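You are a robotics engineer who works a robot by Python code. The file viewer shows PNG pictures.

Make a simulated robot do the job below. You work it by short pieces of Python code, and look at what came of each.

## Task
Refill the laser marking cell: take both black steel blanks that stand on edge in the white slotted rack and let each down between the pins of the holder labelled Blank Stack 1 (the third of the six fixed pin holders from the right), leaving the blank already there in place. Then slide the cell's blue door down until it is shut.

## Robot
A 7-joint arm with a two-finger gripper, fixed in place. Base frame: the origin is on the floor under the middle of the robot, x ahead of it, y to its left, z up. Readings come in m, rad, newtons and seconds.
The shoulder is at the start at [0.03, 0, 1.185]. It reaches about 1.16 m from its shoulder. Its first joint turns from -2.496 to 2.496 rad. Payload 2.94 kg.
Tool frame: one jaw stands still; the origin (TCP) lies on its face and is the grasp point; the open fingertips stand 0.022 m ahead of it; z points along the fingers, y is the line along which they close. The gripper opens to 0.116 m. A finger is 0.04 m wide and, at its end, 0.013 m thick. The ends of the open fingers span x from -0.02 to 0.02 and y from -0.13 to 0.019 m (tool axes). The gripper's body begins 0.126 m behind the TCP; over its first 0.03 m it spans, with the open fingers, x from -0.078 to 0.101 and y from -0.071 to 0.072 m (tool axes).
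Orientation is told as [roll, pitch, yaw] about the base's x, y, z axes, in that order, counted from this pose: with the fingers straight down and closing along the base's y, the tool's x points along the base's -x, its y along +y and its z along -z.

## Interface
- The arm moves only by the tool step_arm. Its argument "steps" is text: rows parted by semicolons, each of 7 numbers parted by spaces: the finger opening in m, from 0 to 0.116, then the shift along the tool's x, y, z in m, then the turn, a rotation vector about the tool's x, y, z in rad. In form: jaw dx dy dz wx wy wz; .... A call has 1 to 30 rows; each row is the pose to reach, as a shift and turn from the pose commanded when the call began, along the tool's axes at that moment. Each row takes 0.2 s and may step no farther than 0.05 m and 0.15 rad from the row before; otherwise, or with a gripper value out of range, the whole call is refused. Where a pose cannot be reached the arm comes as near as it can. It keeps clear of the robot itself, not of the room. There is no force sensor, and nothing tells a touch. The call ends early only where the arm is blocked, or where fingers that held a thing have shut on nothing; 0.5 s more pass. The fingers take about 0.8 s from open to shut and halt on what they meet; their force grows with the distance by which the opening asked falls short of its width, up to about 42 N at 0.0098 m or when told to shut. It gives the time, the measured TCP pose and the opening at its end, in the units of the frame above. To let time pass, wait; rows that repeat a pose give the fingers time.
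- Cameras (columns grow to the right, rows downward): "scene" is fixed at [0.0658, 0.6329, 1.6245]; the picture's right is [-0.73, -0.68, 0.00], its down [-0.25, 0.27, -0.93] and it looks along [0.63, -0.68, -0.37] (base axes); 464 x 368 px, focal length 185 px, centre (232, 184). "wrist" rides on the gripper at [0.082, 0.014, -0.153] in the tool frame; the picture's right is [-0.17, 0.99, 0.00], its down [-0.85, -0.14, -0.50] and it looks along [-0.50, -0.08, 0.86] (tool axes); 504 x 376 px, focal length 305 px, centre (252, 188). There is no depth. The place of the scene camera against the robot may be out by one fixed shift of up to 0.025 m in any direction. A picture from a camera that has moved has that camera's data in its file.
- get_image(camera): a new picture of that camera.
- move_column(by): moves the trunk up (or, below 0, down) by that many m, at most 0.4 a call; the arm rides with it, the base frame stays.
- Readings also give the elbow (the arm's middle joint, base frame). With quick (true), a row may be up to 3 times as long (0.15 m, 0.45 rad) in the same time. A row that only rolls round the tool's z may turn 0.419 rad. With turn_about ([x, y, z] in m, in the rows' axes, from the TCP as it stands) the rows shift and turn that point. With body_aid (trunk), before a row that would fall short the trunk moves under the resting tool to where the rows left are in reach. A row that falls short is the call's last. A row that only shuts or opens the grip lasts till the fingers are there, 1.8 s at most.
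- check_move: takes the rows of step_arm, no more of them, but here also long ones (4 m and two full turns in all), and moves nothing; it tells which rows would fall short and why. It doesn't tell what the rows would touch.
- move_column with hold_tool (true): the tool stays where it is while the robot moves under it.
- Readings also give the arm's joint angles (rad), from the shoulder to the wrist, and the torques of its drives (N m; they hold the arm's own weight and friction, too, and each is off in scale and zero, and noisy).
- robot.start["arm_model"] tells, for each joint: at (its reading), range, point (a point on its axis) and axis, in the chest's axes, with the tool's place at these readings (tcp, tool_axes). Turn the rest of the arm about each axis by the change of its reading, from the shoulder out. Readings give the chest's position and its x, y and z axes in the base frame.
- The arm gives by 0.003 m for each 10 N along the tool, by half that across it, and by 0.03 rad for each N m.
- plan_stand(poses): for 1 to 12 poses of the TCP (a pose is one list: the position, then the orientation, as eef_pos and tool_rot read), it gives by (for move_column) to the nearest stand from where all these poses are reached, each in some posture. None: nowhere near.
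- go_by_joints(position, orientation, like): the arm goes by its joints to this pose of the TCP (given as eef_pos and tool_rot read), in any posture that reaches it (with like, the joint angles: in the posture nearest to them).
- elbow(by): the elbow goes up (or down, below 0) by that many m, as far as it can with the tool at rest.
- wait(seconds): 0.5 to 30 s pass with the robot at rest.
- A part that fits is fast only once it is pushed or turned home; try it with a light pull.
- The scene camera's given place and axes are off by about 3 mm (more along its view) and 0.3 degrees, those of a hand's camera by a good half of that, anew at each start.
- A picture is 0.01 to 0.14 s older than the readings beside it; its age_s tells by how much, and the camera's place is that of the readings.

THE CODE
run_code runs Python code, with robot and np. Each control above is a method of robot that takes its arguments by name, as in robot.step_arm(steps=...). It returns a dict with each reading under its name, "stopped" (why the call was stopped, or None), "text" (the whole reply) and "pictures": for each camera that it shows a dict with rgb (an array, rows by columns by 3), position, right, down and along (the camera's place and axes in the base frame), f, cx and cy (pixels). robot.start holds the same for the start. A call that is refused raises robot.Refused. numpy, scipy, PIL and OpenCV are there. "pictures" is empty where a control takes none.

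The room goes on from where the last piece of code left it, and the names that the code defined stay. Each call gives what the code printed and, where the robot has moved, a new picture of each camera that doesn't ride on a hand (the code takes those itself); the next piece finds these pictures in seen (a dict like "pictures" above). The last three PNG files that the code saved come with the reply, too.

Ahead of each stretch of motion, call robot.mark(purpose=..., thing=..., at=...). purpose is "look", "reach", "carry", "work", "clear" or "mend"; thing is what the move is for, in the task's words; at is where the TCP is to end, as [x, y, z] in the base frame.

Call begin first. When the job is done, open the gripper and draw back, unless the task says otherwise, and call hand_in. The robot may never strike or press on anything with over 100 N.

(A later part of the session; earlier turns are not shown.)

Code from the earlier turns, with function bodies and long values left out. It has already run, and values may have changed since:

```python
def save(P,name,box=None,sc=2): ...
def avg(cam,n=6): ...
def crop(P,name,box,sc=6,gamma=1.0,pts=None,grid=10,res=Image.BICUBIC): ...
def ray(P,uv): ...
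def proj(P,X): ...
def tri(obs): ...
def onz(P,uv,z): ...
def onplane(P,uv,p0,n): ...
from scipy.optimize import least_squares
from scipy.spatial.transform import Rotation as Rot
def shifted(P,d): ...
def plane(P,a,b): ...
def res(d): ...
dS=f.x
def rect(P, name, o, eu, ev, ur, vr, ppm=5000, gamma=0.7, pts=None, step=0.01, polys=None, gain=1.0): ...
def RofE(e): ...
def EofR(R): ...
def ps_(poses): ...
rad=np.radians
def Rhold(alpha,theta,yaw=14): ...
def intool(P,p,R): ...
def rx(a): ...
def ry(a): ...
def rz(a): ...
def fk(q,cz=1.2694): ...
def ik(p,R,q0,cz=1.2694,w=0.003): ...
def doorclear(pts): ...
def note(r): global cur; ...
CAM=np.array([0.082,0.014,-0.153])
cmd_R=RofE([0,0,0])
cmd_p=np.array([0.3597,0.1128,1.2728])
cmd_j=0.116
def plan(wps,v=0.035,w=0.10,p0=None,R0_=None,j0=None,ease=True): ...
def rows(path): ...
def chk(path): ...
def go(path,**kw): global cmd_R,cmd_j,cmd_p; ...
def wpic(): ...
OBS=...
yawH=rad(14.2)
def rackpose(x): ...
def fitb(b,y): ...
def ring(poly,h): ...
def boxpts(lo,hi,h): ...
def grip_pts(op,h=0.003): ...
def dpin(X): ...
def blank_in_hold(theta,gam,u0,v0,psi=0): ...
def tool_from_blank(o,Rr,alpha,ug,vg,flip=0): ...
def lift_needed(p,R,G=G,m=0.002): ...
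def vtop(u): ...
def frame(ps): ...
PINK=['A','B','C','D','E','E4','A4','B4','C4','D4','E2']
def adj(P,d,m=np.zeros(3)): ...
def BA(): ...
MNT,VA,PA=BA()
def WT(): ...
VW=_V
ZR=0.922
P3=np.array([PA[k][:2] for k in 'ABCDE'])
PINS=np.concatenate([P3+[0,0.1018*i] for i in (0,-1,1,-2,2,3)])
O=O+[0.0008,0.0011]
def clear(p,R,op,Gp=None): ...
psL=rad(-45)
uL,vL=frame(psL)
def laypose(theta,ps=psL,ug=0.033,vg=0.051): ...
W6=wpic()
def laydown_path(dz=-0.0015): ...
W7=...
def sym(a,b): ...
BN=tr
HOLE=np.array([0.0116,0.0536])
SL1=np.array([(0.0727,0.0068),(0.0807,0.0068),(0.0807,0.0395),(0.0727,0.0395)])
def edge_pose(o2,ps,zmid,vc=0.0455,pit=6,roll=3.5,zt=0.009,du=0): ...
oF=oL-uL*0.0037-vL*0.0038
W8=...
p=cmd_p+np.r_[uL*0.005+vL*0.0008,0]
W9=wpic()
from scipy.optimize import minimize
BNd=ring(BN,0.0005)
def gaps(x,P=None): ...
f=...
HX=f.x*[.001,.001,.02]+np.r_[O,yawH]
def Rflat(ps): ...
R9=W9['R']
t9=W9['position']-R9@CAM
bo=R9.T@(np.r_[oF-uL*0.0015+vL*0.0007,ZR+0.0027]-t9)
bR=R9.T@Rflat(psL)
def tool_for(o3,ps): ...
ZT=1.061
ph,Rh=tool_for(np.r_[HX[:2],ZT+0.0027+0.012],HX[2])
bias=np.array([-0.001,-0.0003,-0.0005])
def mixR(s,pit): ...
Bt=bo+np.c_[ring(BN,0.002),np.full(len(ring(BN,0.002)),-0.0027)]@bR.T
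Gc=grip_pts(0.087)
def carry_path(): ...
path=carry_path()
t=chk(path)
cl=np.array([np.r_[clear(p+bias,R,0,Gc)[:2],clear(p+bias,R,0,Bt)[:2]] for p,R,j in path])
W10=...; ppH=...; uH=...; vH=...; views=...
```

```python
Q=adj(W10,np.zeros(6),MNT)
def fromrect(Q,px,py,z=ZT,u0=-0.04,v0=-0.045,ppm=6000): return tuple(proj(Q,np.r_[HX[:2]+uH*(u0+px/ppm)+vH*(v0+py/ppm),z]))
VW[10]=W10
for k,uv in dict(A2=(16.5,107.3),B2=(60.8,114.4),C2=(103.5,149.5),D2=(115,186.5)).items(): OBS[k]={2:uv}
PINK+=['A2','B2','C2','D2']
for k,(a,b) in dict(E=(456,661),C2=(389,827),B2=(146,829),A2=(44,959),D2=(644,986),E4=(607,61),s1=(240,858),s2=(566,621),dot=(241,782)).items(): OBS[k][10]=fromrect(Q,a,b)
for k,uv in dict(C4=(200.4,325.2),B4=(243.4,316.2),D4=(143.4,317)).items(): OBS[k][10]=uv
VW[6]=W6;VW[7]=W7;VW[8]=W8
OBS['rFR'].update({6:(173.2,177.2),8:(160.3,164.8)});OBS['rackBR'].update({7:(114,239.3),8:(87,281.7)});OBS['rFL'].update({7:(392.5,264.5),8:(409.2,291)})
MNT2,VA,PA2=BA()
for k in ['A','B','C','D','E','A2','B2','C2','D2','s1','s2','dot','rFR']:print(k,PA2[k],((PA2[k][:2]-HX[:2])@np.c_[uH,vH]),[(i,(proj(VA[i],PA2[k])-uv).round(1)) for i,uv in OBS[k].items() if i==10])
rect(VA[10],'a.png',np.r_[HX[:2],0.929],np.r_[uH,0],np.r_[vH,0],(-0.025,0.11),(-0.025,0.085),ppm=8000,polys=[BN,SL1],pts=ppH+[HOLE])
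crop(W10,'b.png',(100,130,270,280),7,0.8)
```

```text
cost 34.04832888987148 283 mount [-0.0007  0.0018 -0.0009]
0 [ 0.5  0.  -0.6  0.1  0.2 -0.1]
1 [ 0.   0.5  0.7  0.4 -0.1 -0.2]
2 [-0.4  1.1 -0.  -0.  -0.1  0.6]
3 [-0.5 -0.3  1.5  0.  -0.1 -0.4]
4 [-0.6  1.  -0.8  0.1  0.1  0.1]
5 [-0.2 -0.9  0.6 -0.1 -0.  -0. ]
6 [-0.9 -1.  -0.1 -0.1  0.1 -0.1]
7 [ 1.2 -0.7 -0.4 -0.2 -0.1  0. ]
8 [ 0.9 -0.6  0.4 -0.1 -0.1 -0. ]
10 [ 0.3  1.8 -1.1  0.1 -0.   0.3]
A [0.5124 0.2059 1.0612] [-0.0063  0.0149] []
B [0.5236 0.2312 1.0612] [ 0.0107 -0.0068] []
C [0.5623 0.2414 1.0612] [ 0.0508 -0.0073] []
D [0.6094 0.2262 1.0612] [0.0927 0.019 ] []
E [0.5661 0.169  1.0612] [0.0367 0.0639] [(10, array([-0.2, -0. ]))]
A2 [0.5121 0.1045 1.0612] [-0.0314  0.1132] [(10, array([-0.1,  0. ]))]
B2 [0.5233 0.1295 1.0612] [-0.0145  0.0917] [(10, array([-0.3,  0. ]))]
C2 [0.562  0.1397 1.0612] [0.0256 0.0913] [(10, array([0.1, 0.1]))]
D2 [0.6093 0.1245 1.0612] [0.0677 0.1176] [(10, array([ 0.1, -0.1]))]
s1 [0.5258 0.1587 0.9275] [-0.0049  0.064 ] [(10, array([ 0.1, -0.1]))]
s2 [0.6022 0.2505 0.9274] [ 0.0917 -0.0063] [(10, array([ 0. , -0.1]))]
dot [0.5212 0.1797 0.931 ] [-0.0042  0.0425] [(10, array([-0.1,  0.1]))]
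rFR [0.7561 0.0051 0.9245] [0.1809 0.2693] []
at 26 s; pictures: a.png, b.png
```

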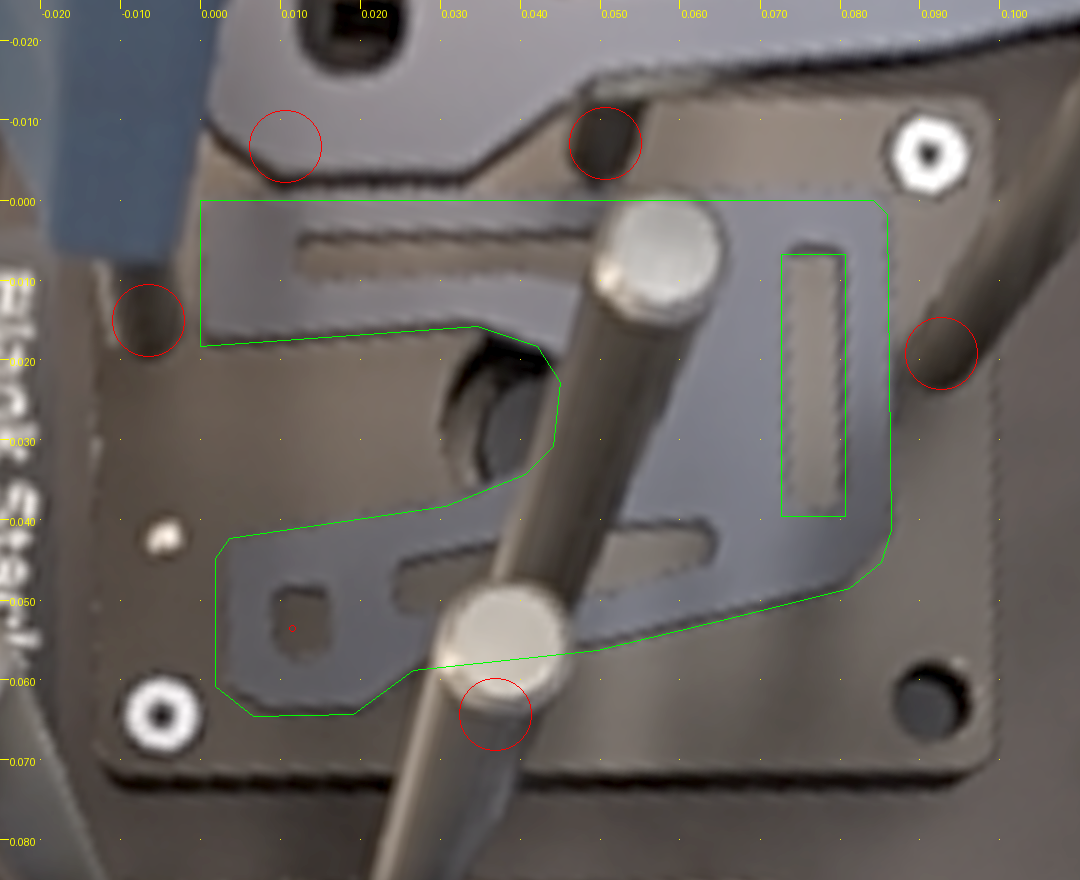

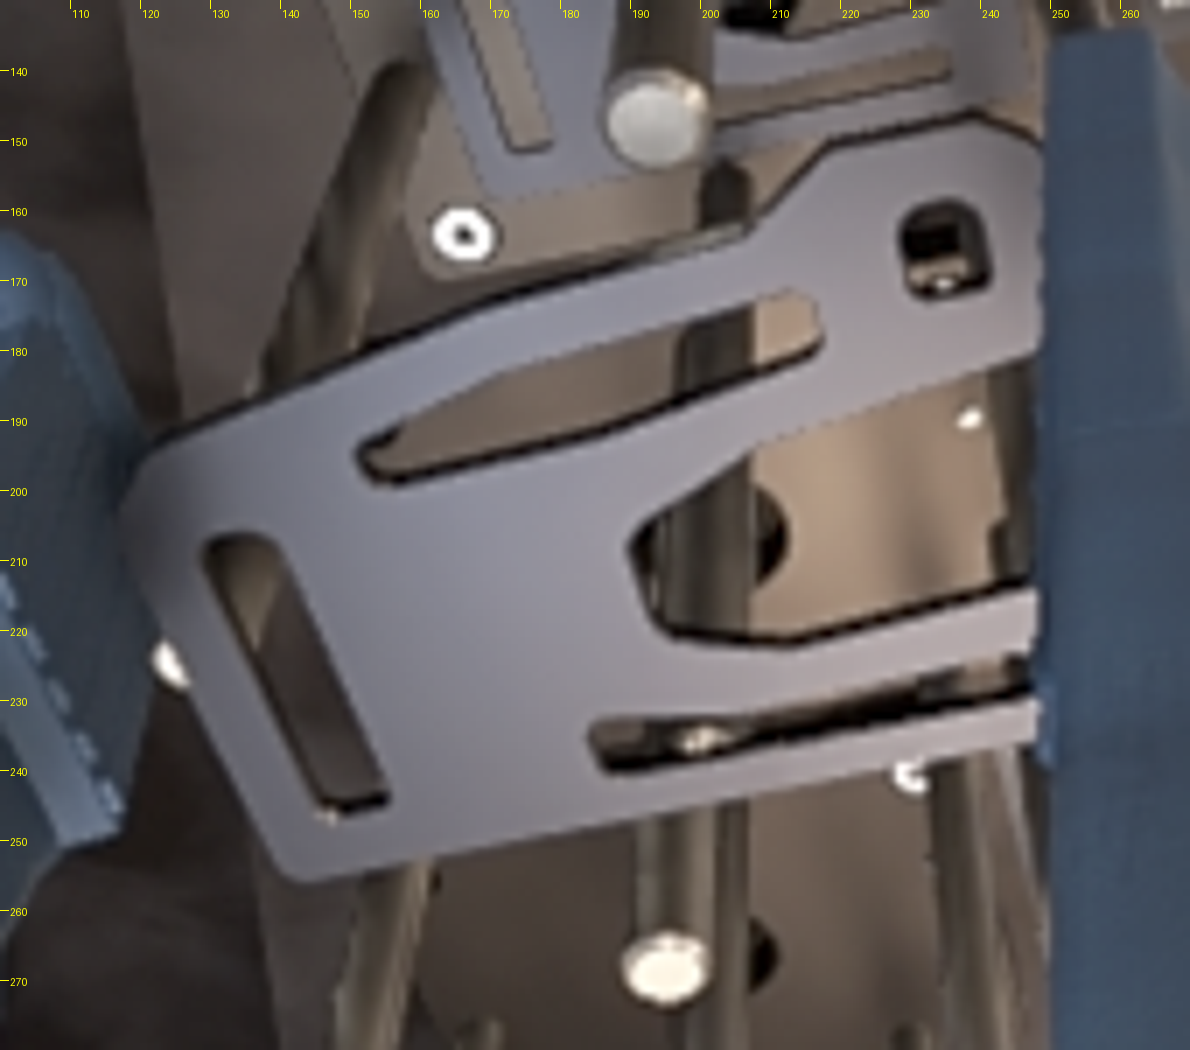

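```python
def uv_(X): return (np.asarray(X)[...,:2]-HX[:2])@np.c_[uH,vH]
feat=dict(hole=(234.8,165.8),e1=(150,255.2),e2=(245,236.4),b1=(122.5,218),b2=(138.5,250))
for z in (1.075,1.077,1.079):
    print(z,{k:uv_(onz(VA[10],p,z)).round(4).tolist() for k,p in feat.items()})
rect(VA[10],'a.png',np.r_[HX[:2],1.077],np.r_[uH,0],np.r_[vH,0],(-0.025,0.11),(-0.025,0.085),ppm=8000,polys=[BN,SL1],pts=ppH+[HOLE])
```

```text
1.075 {'hole': [0.0138, 0.054], 'e1': [0.0824, -0.0004], 'e2': [0.0172, -0.0005], 'b1': [0.0878, 0.0335], 'b2': [0.0879, 0.006]}
1.077 {'hole': [0.0137, 0.0551], 'e1': [0.0814, 0.0013], 'e2': [0.0171, 0.0013], 'b1': [0.0868, 0.0348], 'b2': [0.0869, 0.0077]}
1.079 {'hole': [0.0136, 0.0561], 'e1': [0.0805, 0.0031], 'e2': [0.017, 0.0031], 'b1': [0.0858, 0.0361], 'b2': [0.0859, 0.0094]}
at 26 s; pictures: a.png
```

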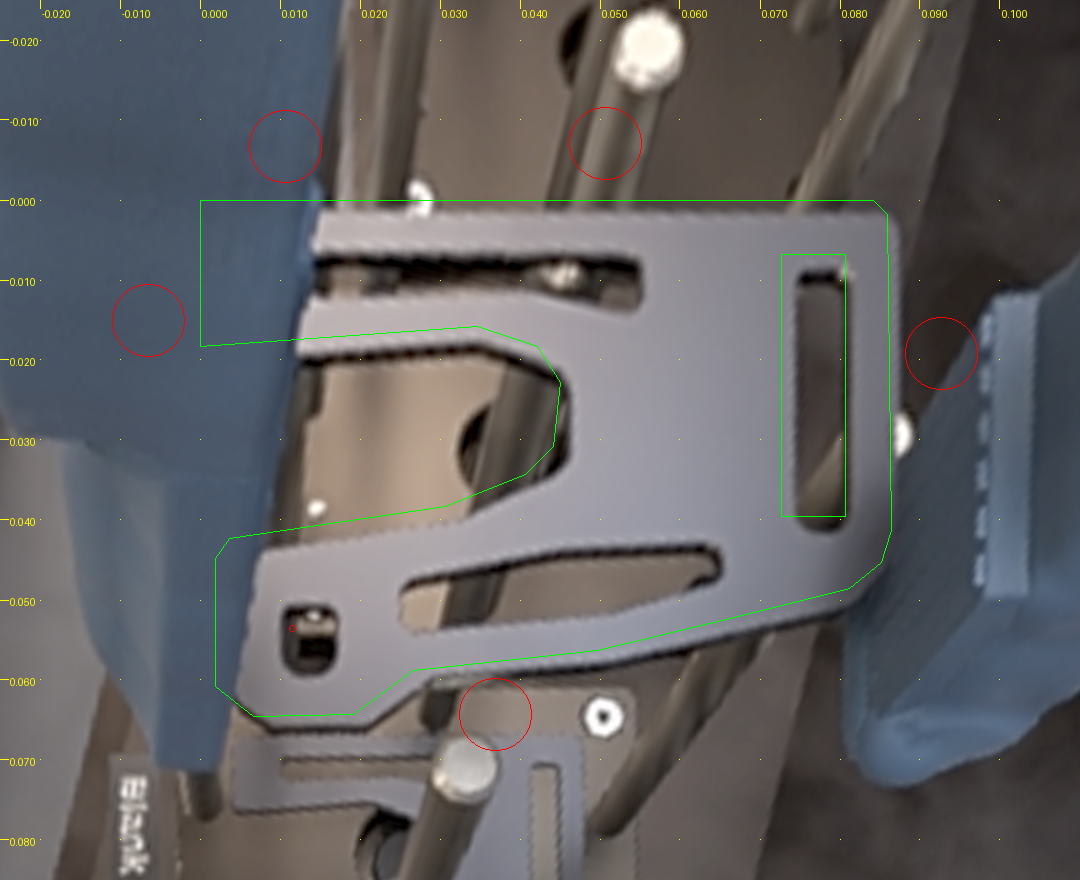

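```python
MNT=MNT2
p=cmd_p+np.r_[-uH*0.001-vH*0.0013,0]
r=go([(p+[0,0,-dz],cmd_R,cmd_j) for dz in (0.003,0.008,0.013,0.018,0.021)]);W11=wpic()
views(W11)
```

```text
stopped None t 27.4 pos [0.532, 0.1814, 1.0636] rot [0.101, -0.057, 1.818] w 0.0803 
 q [-0.173, 0.208, -0.096, 0.264, 0.216, 0.52, -1.555] tau [-0.66, -15.52, 1.56, -6.54, 0.19, -0.37, -0.16] chest [0.0024, -0.0004, 1.0686]
 cmd [0.5307 0.1792 1.0619] err mm [1.3 2.2 1.7] rot err [ 0.    -0.001  0.001]
noise 3.266301193597621
 tcp from cam - cmd mm [1.  0.5 0.6]
blank origin u,v,z 0.0010571540128992488 -0.0016110309299057228 1.0557935406024332 yaw 14.240571964110403
at 27 s; pictures: scene, b.png, c.png
```

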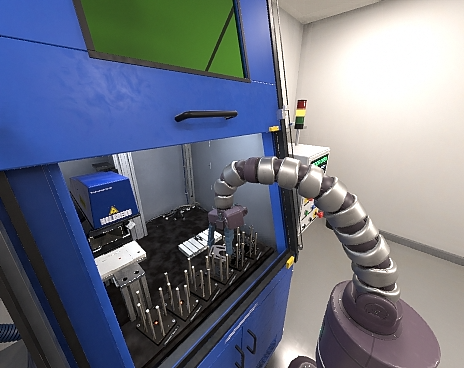

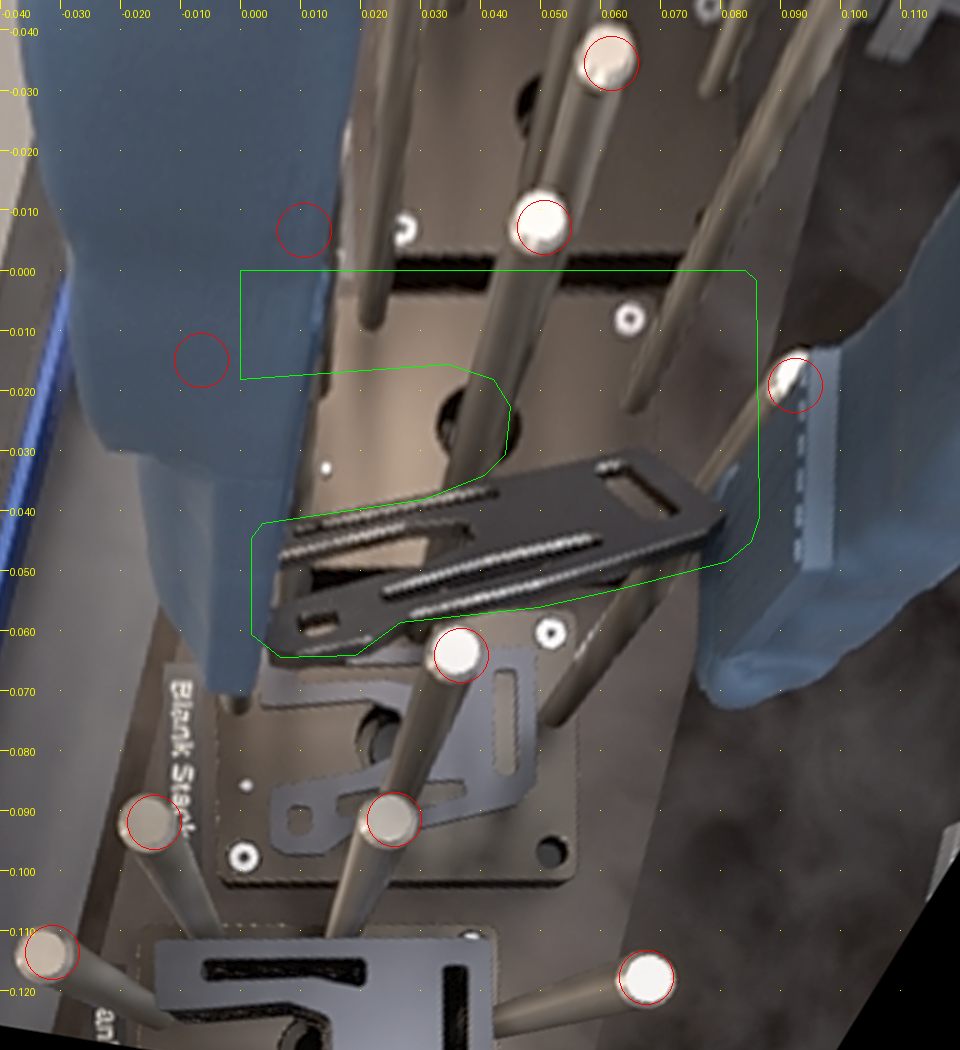

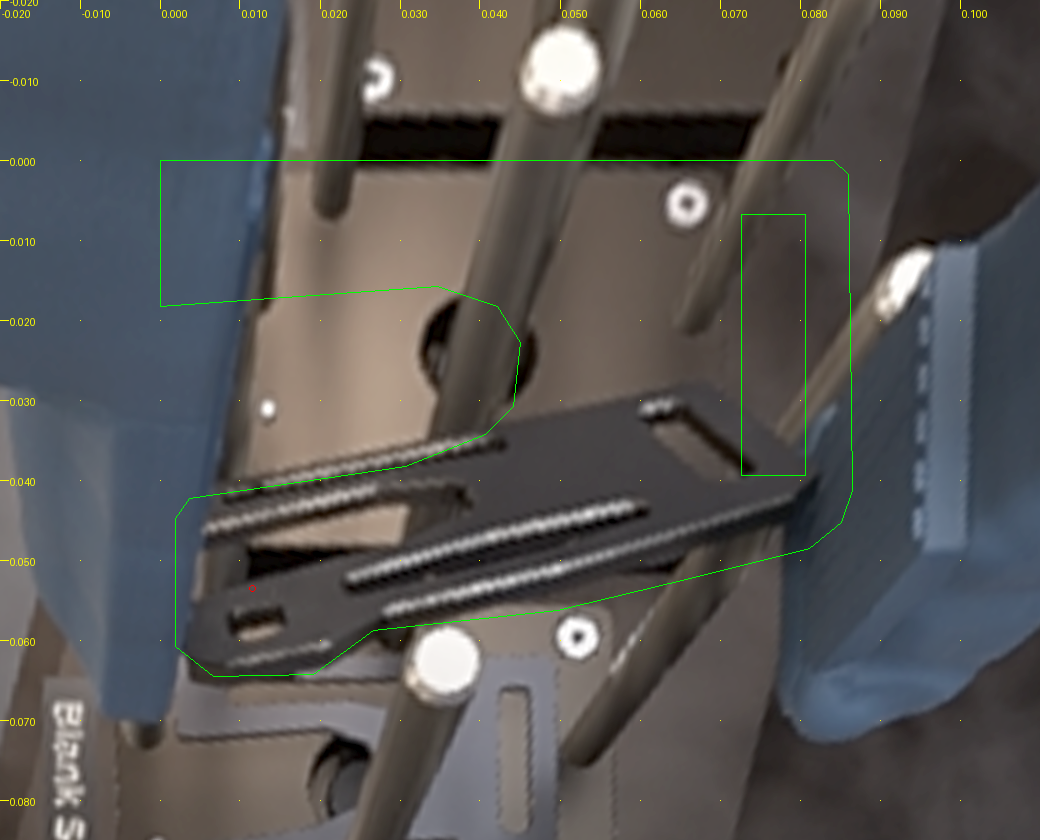

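```python
W11b=wpic();print(np.abs(W11b['rgb'].astype(float)-W11['rgb']).mean())
crop(W11b,'a.png',(100,130,270,260),8,0.7)
crop(W11,'c.png',(100,130,270,260),8,0.7)
S11=shifted(avg('scene'),dS);crop(S11,'b.png',(195,225,250,290),16,0.7,grid=5)
```

```text
noise 3.883733410734004
 tcp from cam - cmd mm [1.  0.5 0.6]
0.9191749690419904
noise 1.1330870011835856
at 27 s; pictures: a.png, c.png, b.png
```

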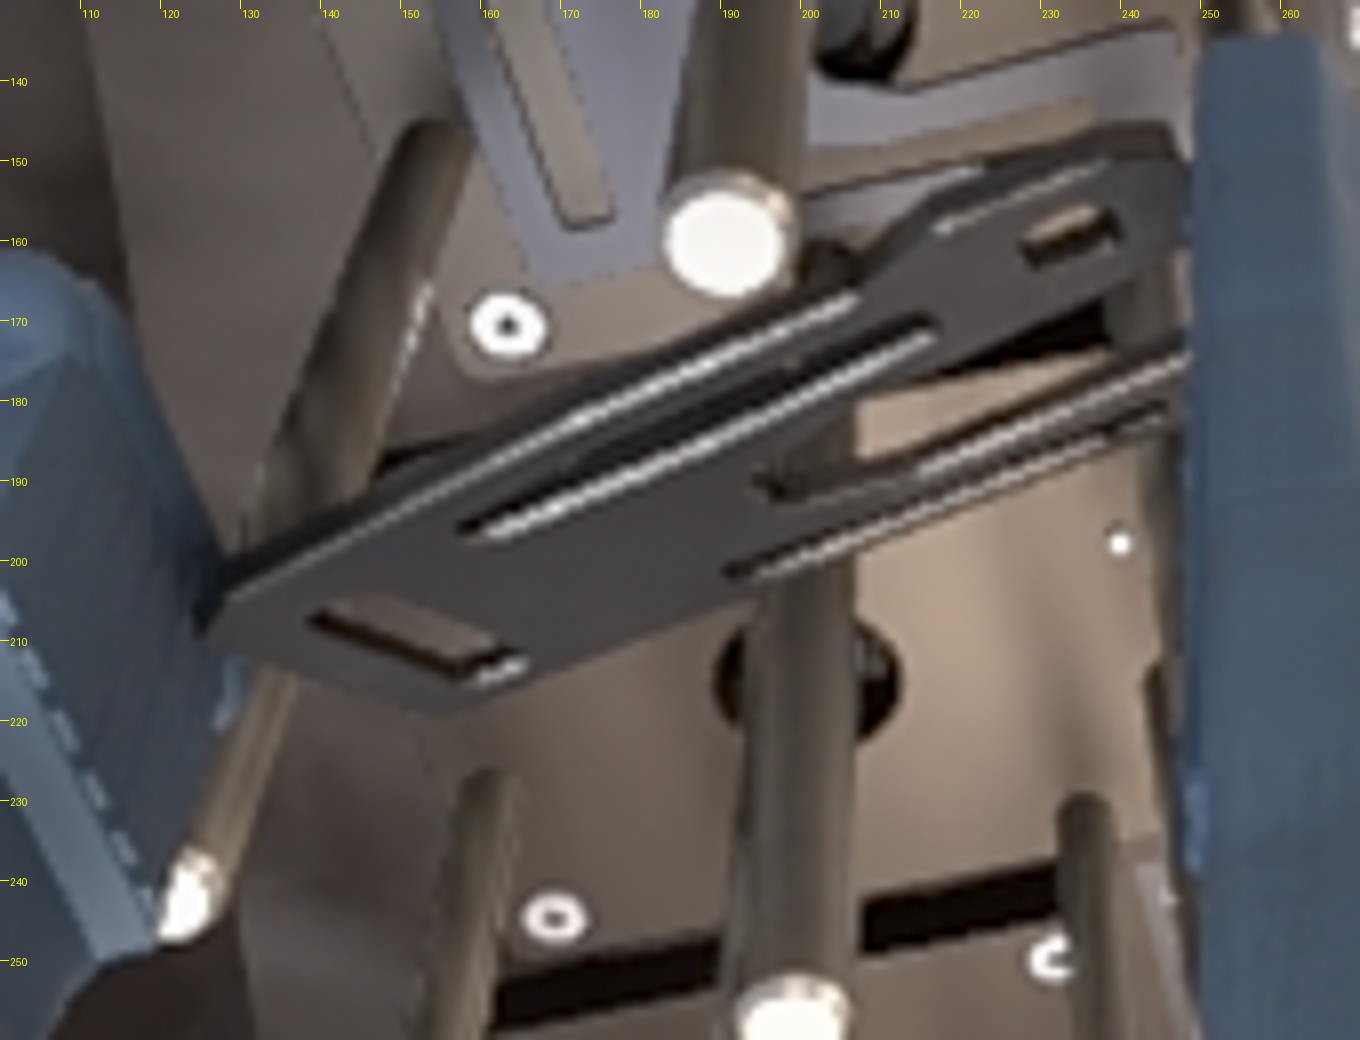

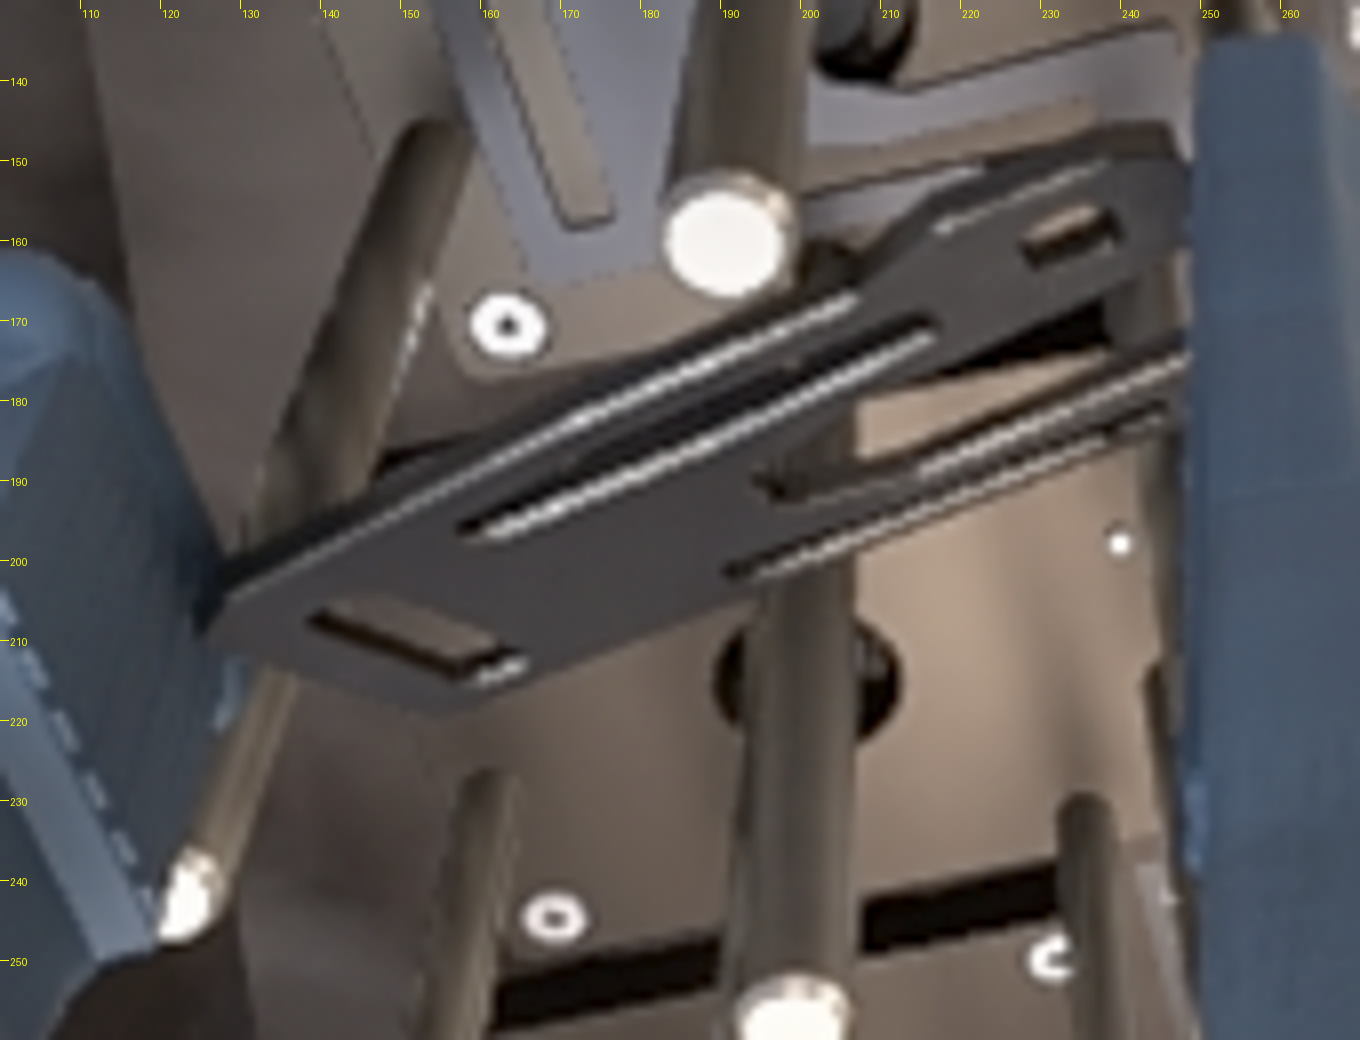

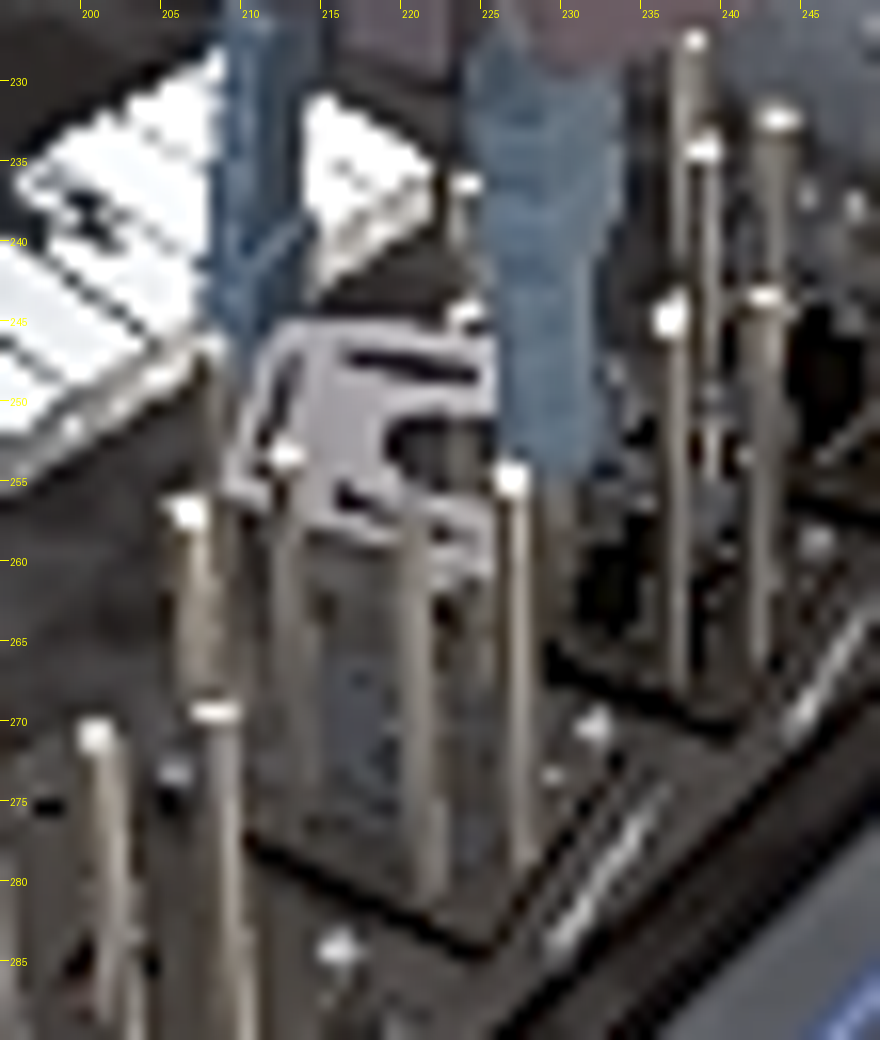

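```python
F10=[(141.7,256.8),(117,203.5),(121,194.5),(206.5,163.7),(218.3,152),(239.3,147.3),(234.8,165.8),(128.5,208.5),(146,246.8),(155.8,245),(151,196),(217.5,179.5),(185,237.5)]
F11=[(154.5,219.5),(125,209.3),(129,204),(207,167.3),(217,158.3),(238.5,150.3),(234,159.7),(138.3,207.3),(158.5,215.3),(165.5,213),(157,196),(217,171.5),(190.7,201.6)]
FM=np.array([uv_(onz(VA[10],p,1.0765)) for p in F10])-[0.001,0.001];print(FM.round(4).tolist())
VW[11]=W11
for k,uv in dict(E=(190.8,160.5),C=(199.2,258.3),s2=(163.5,170.7)).items(): OBS[k][11]=uv
Q=adj(W11,np.zeros(6),MNT)
for k,(a,b) in dict(C2=(389,818),B2=(150,822),A2=(47,953),D2=(646,978),E4=(607,56),s1=(244,857),dot=(246,785)).items(): OBS[k][11]=fromrect(Q,a,b)
OBS['s24'][11]=(169.4,244.8)
MNT2,VA,PA2=BA()
HF=Rflat(HX[2]);H0=np.r_[HX[:2],0]
def bpose(x,pts): # x in holder frame (u,v,z + rotvec)
    return x[:3]+np.c_[pts,np.zeros(len(pts))]@Rot.from_rotvec(x[3:]).as_matrix().T
def pnp(P,F,x0,idx=None):
    M=FM if idx is None else FM[idx]
    f=least_squares(lambda x:(proj(P,H0+bpose(x,M)@HF.T)-np.array(F)).ravel(),x0,x_scale=[.001]*3+[.02]*3);print('rms',np.sqrt((f.fun**2).mean()));return f.x
xb=pnp(VA[11],F11,[0,0.01,1.03,0.7,0,0]);print(xb,np.degrees(xb[3:]));print(np.c_[BN,bpose(xb,BN)])
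Xb=H0+bpose(xb,BN)@HF.T
crop(S11,'b.png',(195,225,250,290),16,0.7,grid=5,pts=proj(S11,Xb));crop(W11,'a.png',(100,130,270,260),8,0.7,pts=proj(VA[11],Xb))
t11=VA[11]['position']-W11['R']@CAM;print('tcp',uv_(t11),t11[2],'in tool');print(((Xb-t11)@W11['R'])[[0,2,3,4,11,12,20]])
t10=VA[10]['position']-W10['R']@CAM;print('tcp10',uv_(t10),t10[2])
```

```text
[[0.0863, -0.0001], [0.0851, 0.0443], [0.0805, 0.0497], [0.0281, 0.0586], [0.02, 0.0643], [0.0081, 0.0646], [0.0127, 0.0538], [0.0801, 0.0393], [0.0807, 0.0077], [0.0742, 0.0076], [0.0646, 0.0448], [0.0243, 0.0471], [0.0544, 0.009]]
cost 40.27795296821262 311 mount [-0.0005  0.0017 -0.0006]
0 [ 0.4 -0.1 -0.5  0.1  0.1 -0.1]
1 [-0.   0.5  0.8  0.3 -0.1 -0.2]
2 [-0.5  0.9  0.2 -0.  -0.1  0.9]
3 [-0.5 -0.4  1.6 -0.  -0.1 -0.4]
4 [-0.6  0.9 -0.8  0.1  0.1  0.1]
5 [-0.2 -1.   0.7 -0.1 -0.  -0. ]
6 [-1.  -1.2 -0.  -0.1  0.1 -0.1]
7 [ 1.2 -0.8 -0.4 -0.2 -0.1  0. ]
8 [ 0.9 -0.7  0.4 -0.1 -0.1 -0. ]
10 [ 0.2  1.6 -0.7  0.2 -0.1  0.4]
11 [ 0.4  0.5 -0.6 -0.1  0.2 -0.2]
rms 0.4998205435110493
[-0.0026  0.017   1.0169  0.723  -0.1301 -0.129 ] [41.4262 -7.455  -7.3898]
[[ 0.      0.     -0.0026  0.017   1.0169]
 [ 0.0842  0.      0.0803  0.0034  1.0231]
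 [ 0.086   0.0018  0.0822  0.0044  1.0244]
 [ 0.0865  0.0413  0.0855  0.0337  1.0508]
 [ 0.0852  0.0453  0.0846  0.0368  1.0533]
 [ 0.0812  0.0486  0.0809  0.0399  1.0552]
 [ 0.0637  0.053   0.064   0.046   1.0569]
 [ 0.0497  0.0563  0.0504  0.0508  1.058 ]
 [ 0.0267  0.0588  0.028   0.0564  1.058 ]
 [ 0.0192  0.0643  0.021   0.0617  1.0611]
 [ 0.0067  0.0646  0.0087  0.0639  1.0604]
 [ 0.0019  0.0608  0.0037  0.0619  1.0575]
 [ 0.0019  0.0448  0.0026  0.05    1.0468]
 [ 0.0037  0.0423  0.0041  0.0478  1.0453]
 [ 0.0307  0.0383  0.0304  0.0405  1.0446]
 [ 0.0407  0.0343  0.04    0.0359  1.0427]
 [ 0.0442  0.0308  0.0432  0.0327  1.0406]
 [ 0.045   0.0228  0.0434  0.0267  1.0354]
 [ 0.0422  0.0183  0.0403  0.0238  1.0322]
 [ 0.0347  0.0158  0.0327  0.0231  1.03  ]
 [ 0.      0.0183 -0.0012  0.0306  1.0291]]
tcp [0.0064 0.0447] 1.061882316801556 in tool
[[-0.0251  0.0042  0.0472]
 [-0.0381 -0.0794  0.0318]
 [-0.0104 -0.0799  0.0037]
 [-0.0074 -0.0786  0.0011]
 [ 0.0174  0.0024  0.0037]
 [ 0.0061  0.0024  0.015 ]
 [-0.0122  0.0042  0.0342]]
tcp10 [0.0059 0.0478] 1.0821741890344212
at 27 s; pictures: b.png, a.png
```

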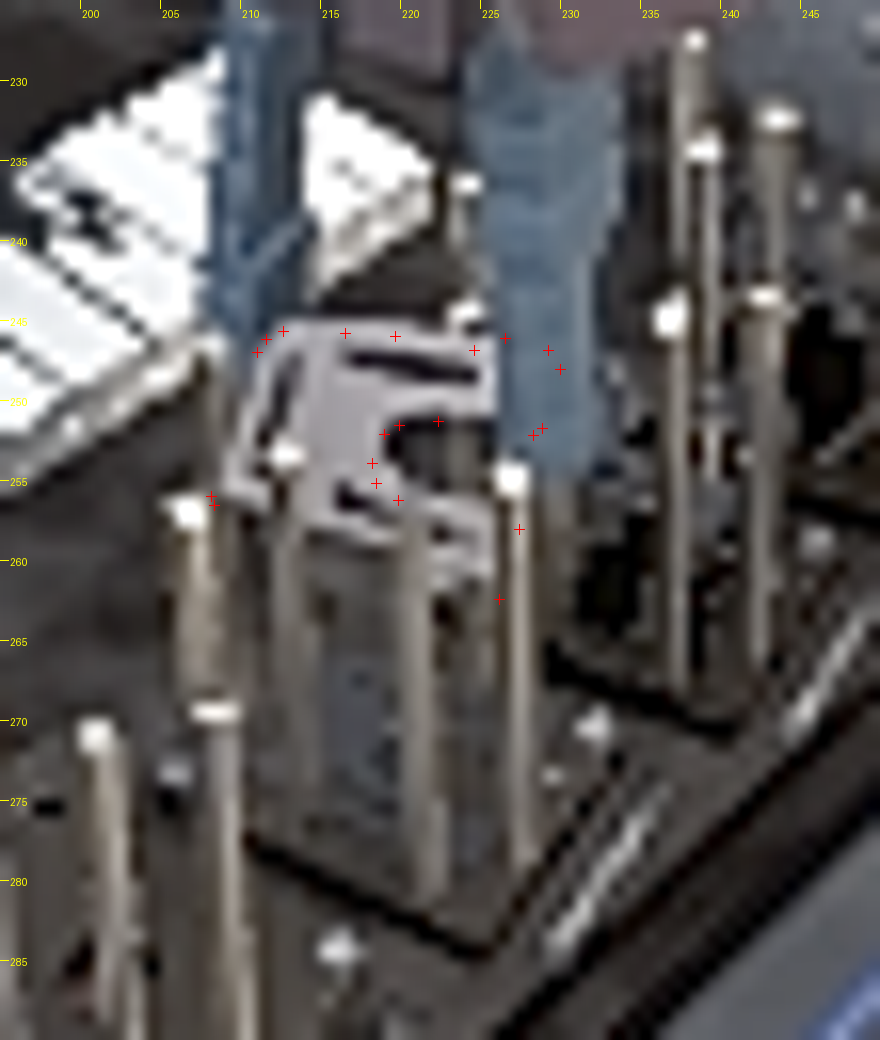

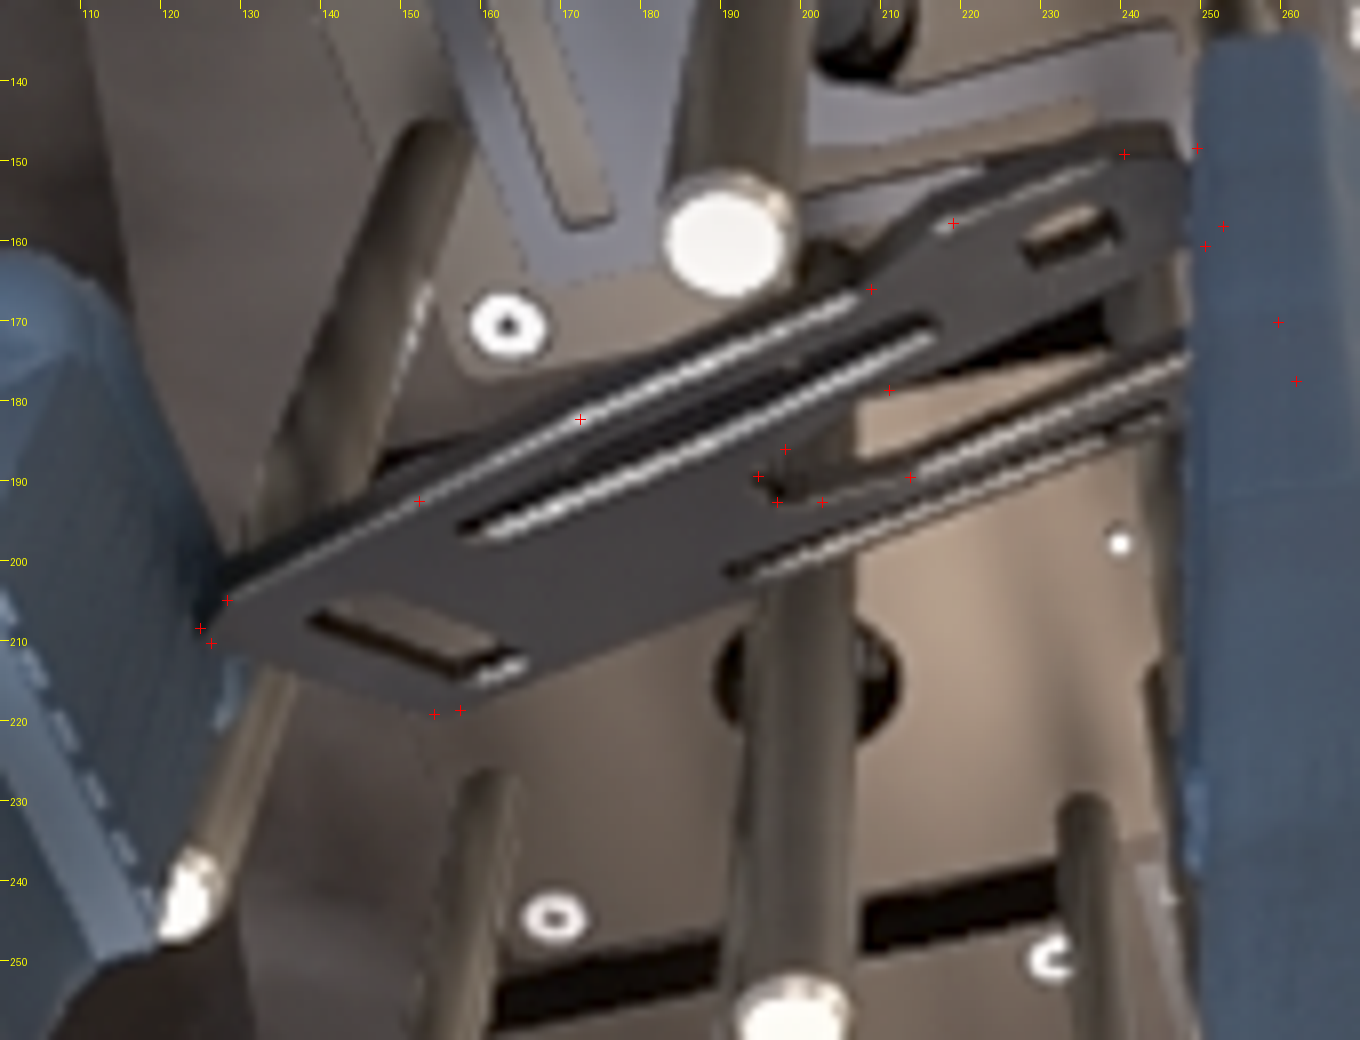

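```python
robot.mark(purpose='mend',thing='first blank, tilted in the grip, down onto Blank Stack 1',at=[cmd_p[0],cmd_p[1],0.955])
path=plan([(cmd_p+np.r_[vH*0.0008,-0.078],cmd_R,cmd_j)],v=0.011);t=chk(path)
r=go(path);W12=wpic()
crop(W12,'a.png',(0,0,504,376),2.5,0.7,grid=20)
crop(W12,'b.png',(100,130,270,260),8,0.7,pts=F11)
```

```text
9 rows; every row is in reach ; door clearance 0.124 q end [-0.18  0.23 -0.1   0.31  0.23  0.44 -1.58]
stopped None t 30.3 pos [0.5282, 0.1788, 0.984] rot [0.103, -0.055, 1.819] w 0.0802 
 q [-0.197, 0.223, -0.093, 0.316, 0.213, 0.435, -1.583] tau [0.43, -16.02, 1.4, -5.03, 0.08, -0.04, -0.06] chest [0.0024, -0.0002, 1.0687]
 cmd [0.5309 0.1784 0.9839] err mm [-2.7  0.4  0.1] rot err [-0.002  0.     0.003]
noise 3.303923833788084
 tcp from cam - cmd mm [-1.7 -0.3 -0.1]
at 30 s; pictures: scene, a.png, b.png
```

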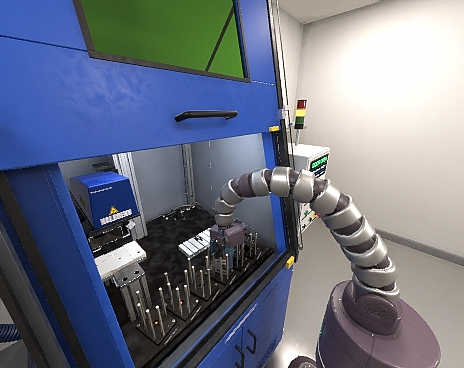

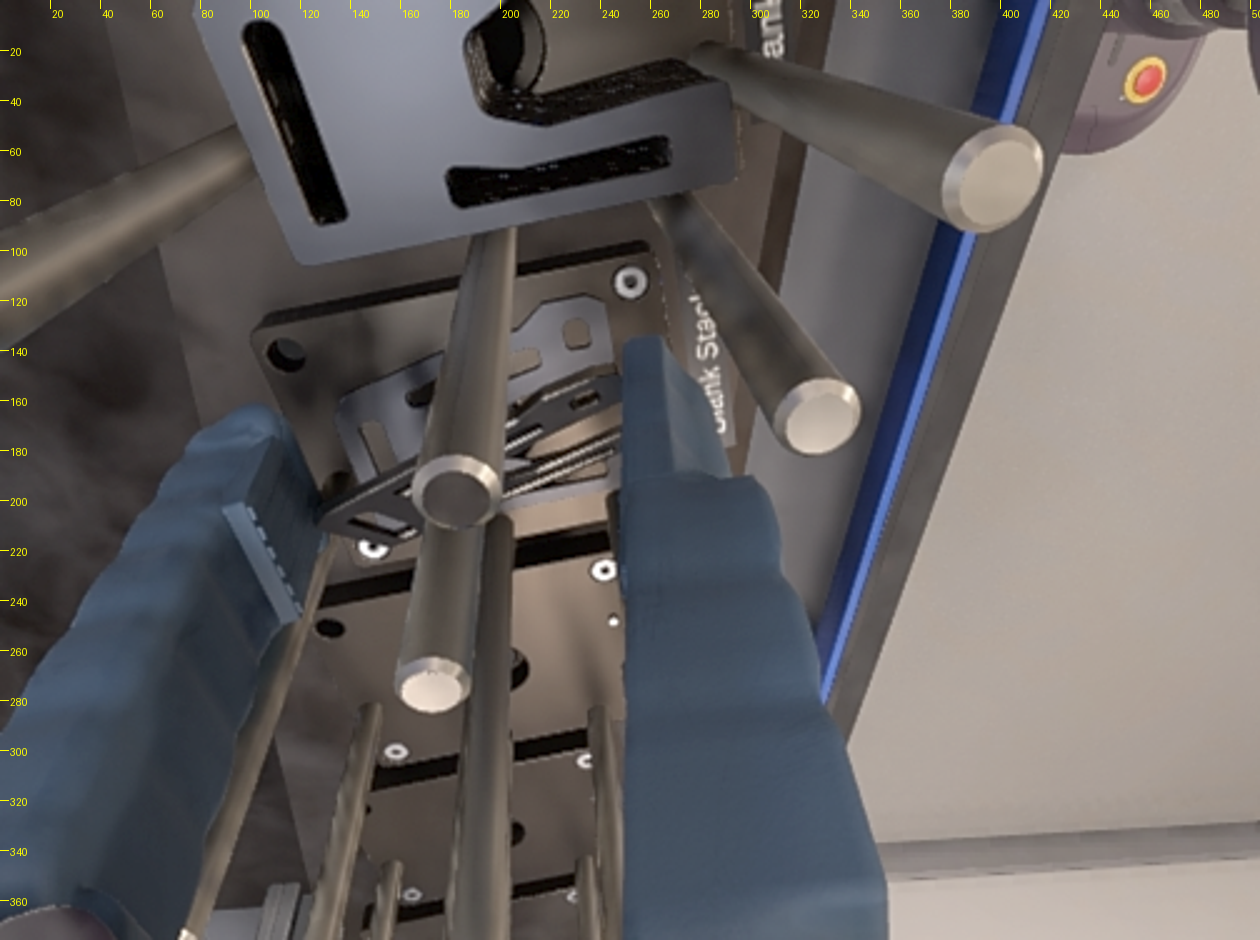

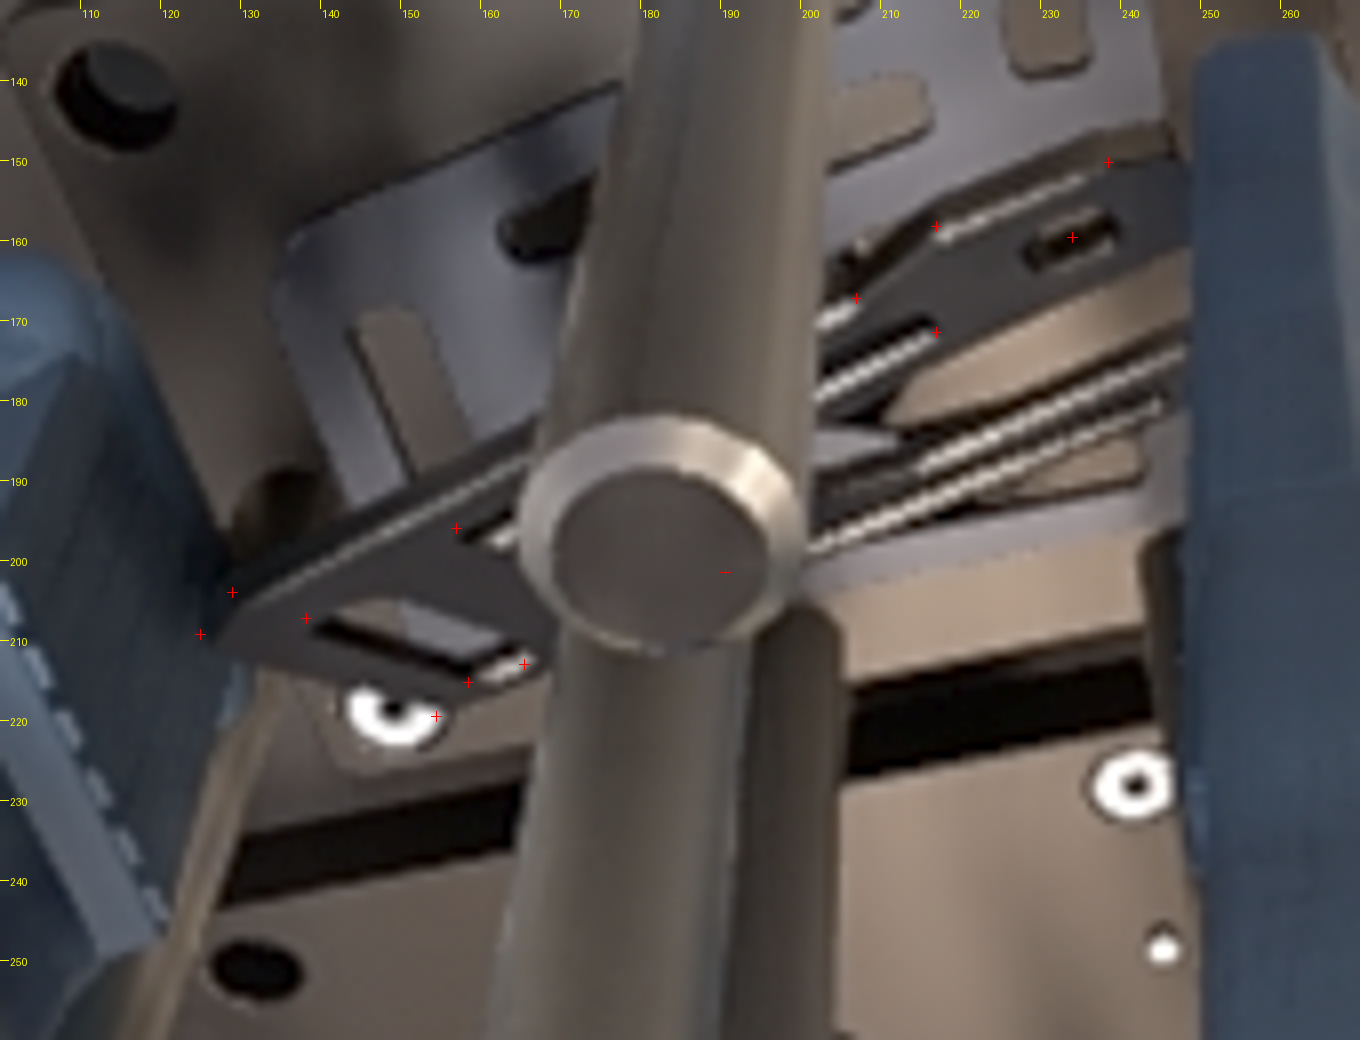

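```python
PA=PA2;MNT=MNT2
def locate(P,ob,show=True):
    def r(d):
        Q=adj(P,d,MNT);return np.r_[np.concatenate([(proj(Q,PA[k])-uv)/np.hypot(0.35,0.0002*305/np.linalg.norm(PA[k]-P['position'])) for k,uv in ob.items()]),d/[.0012,.0012,.0012,.0007,.0007,.0007]]
    f=least_squares(r,np.zeros(6),x_scale=0.001);Q=adj(P,f.x,MNT);t=Q['position']-P['R']@CAM;Q['tcp']=t
    if show:print('cam corr',(f.x*1000).round(1),'res',f.fun[:-6].round(1),'\n tcp uv',uv_(t),t[2].round(4),'cmd uv',uv_(P['cp']),P['cp'][2].round(4))
    return Q
Q12=locate(W12,dict(s1=(252.3,112.8),s2=(149.3,218.7),s14=(242,228),s24=(158.5,300.8),C2=(182.7,199.6),E=(173.6,276.4),B2=(328.4,168.6),A2=(399.4,74)))
idx=[0,1,2,3,4,5,6,7,8,9,10,11]
F12=[(156.5,219.5),(126,210.5),(130,205.5),(207,168.3),(217,159),(238,150.7),(233.7,160.2),(139,208.2),(159.5,215.5),(166.8,212.8),(157.7,197),(217,171.7)]
xb=pnp(Q12,F12,xb-[0,0,0.078,0,0,0],idx);print(xb,np.degrees(xb[3:]));print(np.c_[BN,bpose(xb,BN)][[0,2,3,4,7,8,9,11,12,20]])
Xb=H0+bpose(xb,BN)@HF.T;print(((Xb-Q12['tcp'])@W12['R'])[[0,2,3,4,11,12,20]])
print('pin dia',36.3/304.8*((PA['C2']-[0,0,0.001]-Q12['position'])@Q12['along'])*np.cos(np.arctan(69/305)))
rect(Q12,'a.png',np.r_[HX[:2],0.9295],np.r_[uH,0],np.r_[vH,0],(-0.025,0.11),(-0.025,0.085),ppm=8000,polys=[BN,bpose(xb,BN)],pts=ppH+[HOLE])
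S12=shifted(avg('scene'),dS);crop(S12,'b.png',(195,235,250,300),16,0.7,grid=5,pts=proj(S12,Xb))
```

```text
cam corr [ 1.8  1.6 -2.3  0.2  0.6  0.1] res [ 1.6  0.3 -0.2 -0.1  1.6  1.   0.1 -0.1  0.2 -0.7 -1.7 -0.8 -0.2  0.5 -0.5  0.3] 
 tcp uv [0.0052 0.0449] 0.9815 cmd uv [0.0049 0.0462] 0.9839
rms 0.4369899467408121
[-0.0041  0.0179  0.9366  0.7353 -0.1353 -0.1505] [42.1313 -7.7521 -8.6224]
[[ 0.      0.     -0.0041  0.0179  0.9366]
 [ 0.086   0.0018  0.0804  0.0035  0.9439]
 [ 0.0865  0.0413  0.0844  0.0323  0.9706]
 [ 0.0852  0.0453  0.0835  0.0354  0.9732]
 [ 0.0497  0.0563  0.0496  0.05    0.9782]
 [ 0.0267  0.0588  0.0273  0.0561  0.9782]
 [ 0.0192  0.0643  0.0204  0.0615  0.9814]
 [ 0.0019  0.0608  0.0032  0.0621  0.9779]
 [ 0.0019  0.0448  0.0017  0.0504  0.967 ]
 [ 0.      0.0183 -0.0025  0.0313  0.949 ]]
[[-0.0245  0.0045  0.047 ]
 [-0.0392 -0.0789  0.0319]
 [-0.0119 -0.0799  0.0034]
 [-0.0089 -0.0787  0.0007]
 [ 0.0173  0.0018  0.0029]
 [ 0.0062  0.002   0.0144]
 [-0.0118  0.0043  0.0338]]
pin dia 0.00958233366124706
noise 1.1342820069806228
at 30 s; pictures: a.png, b.png
```

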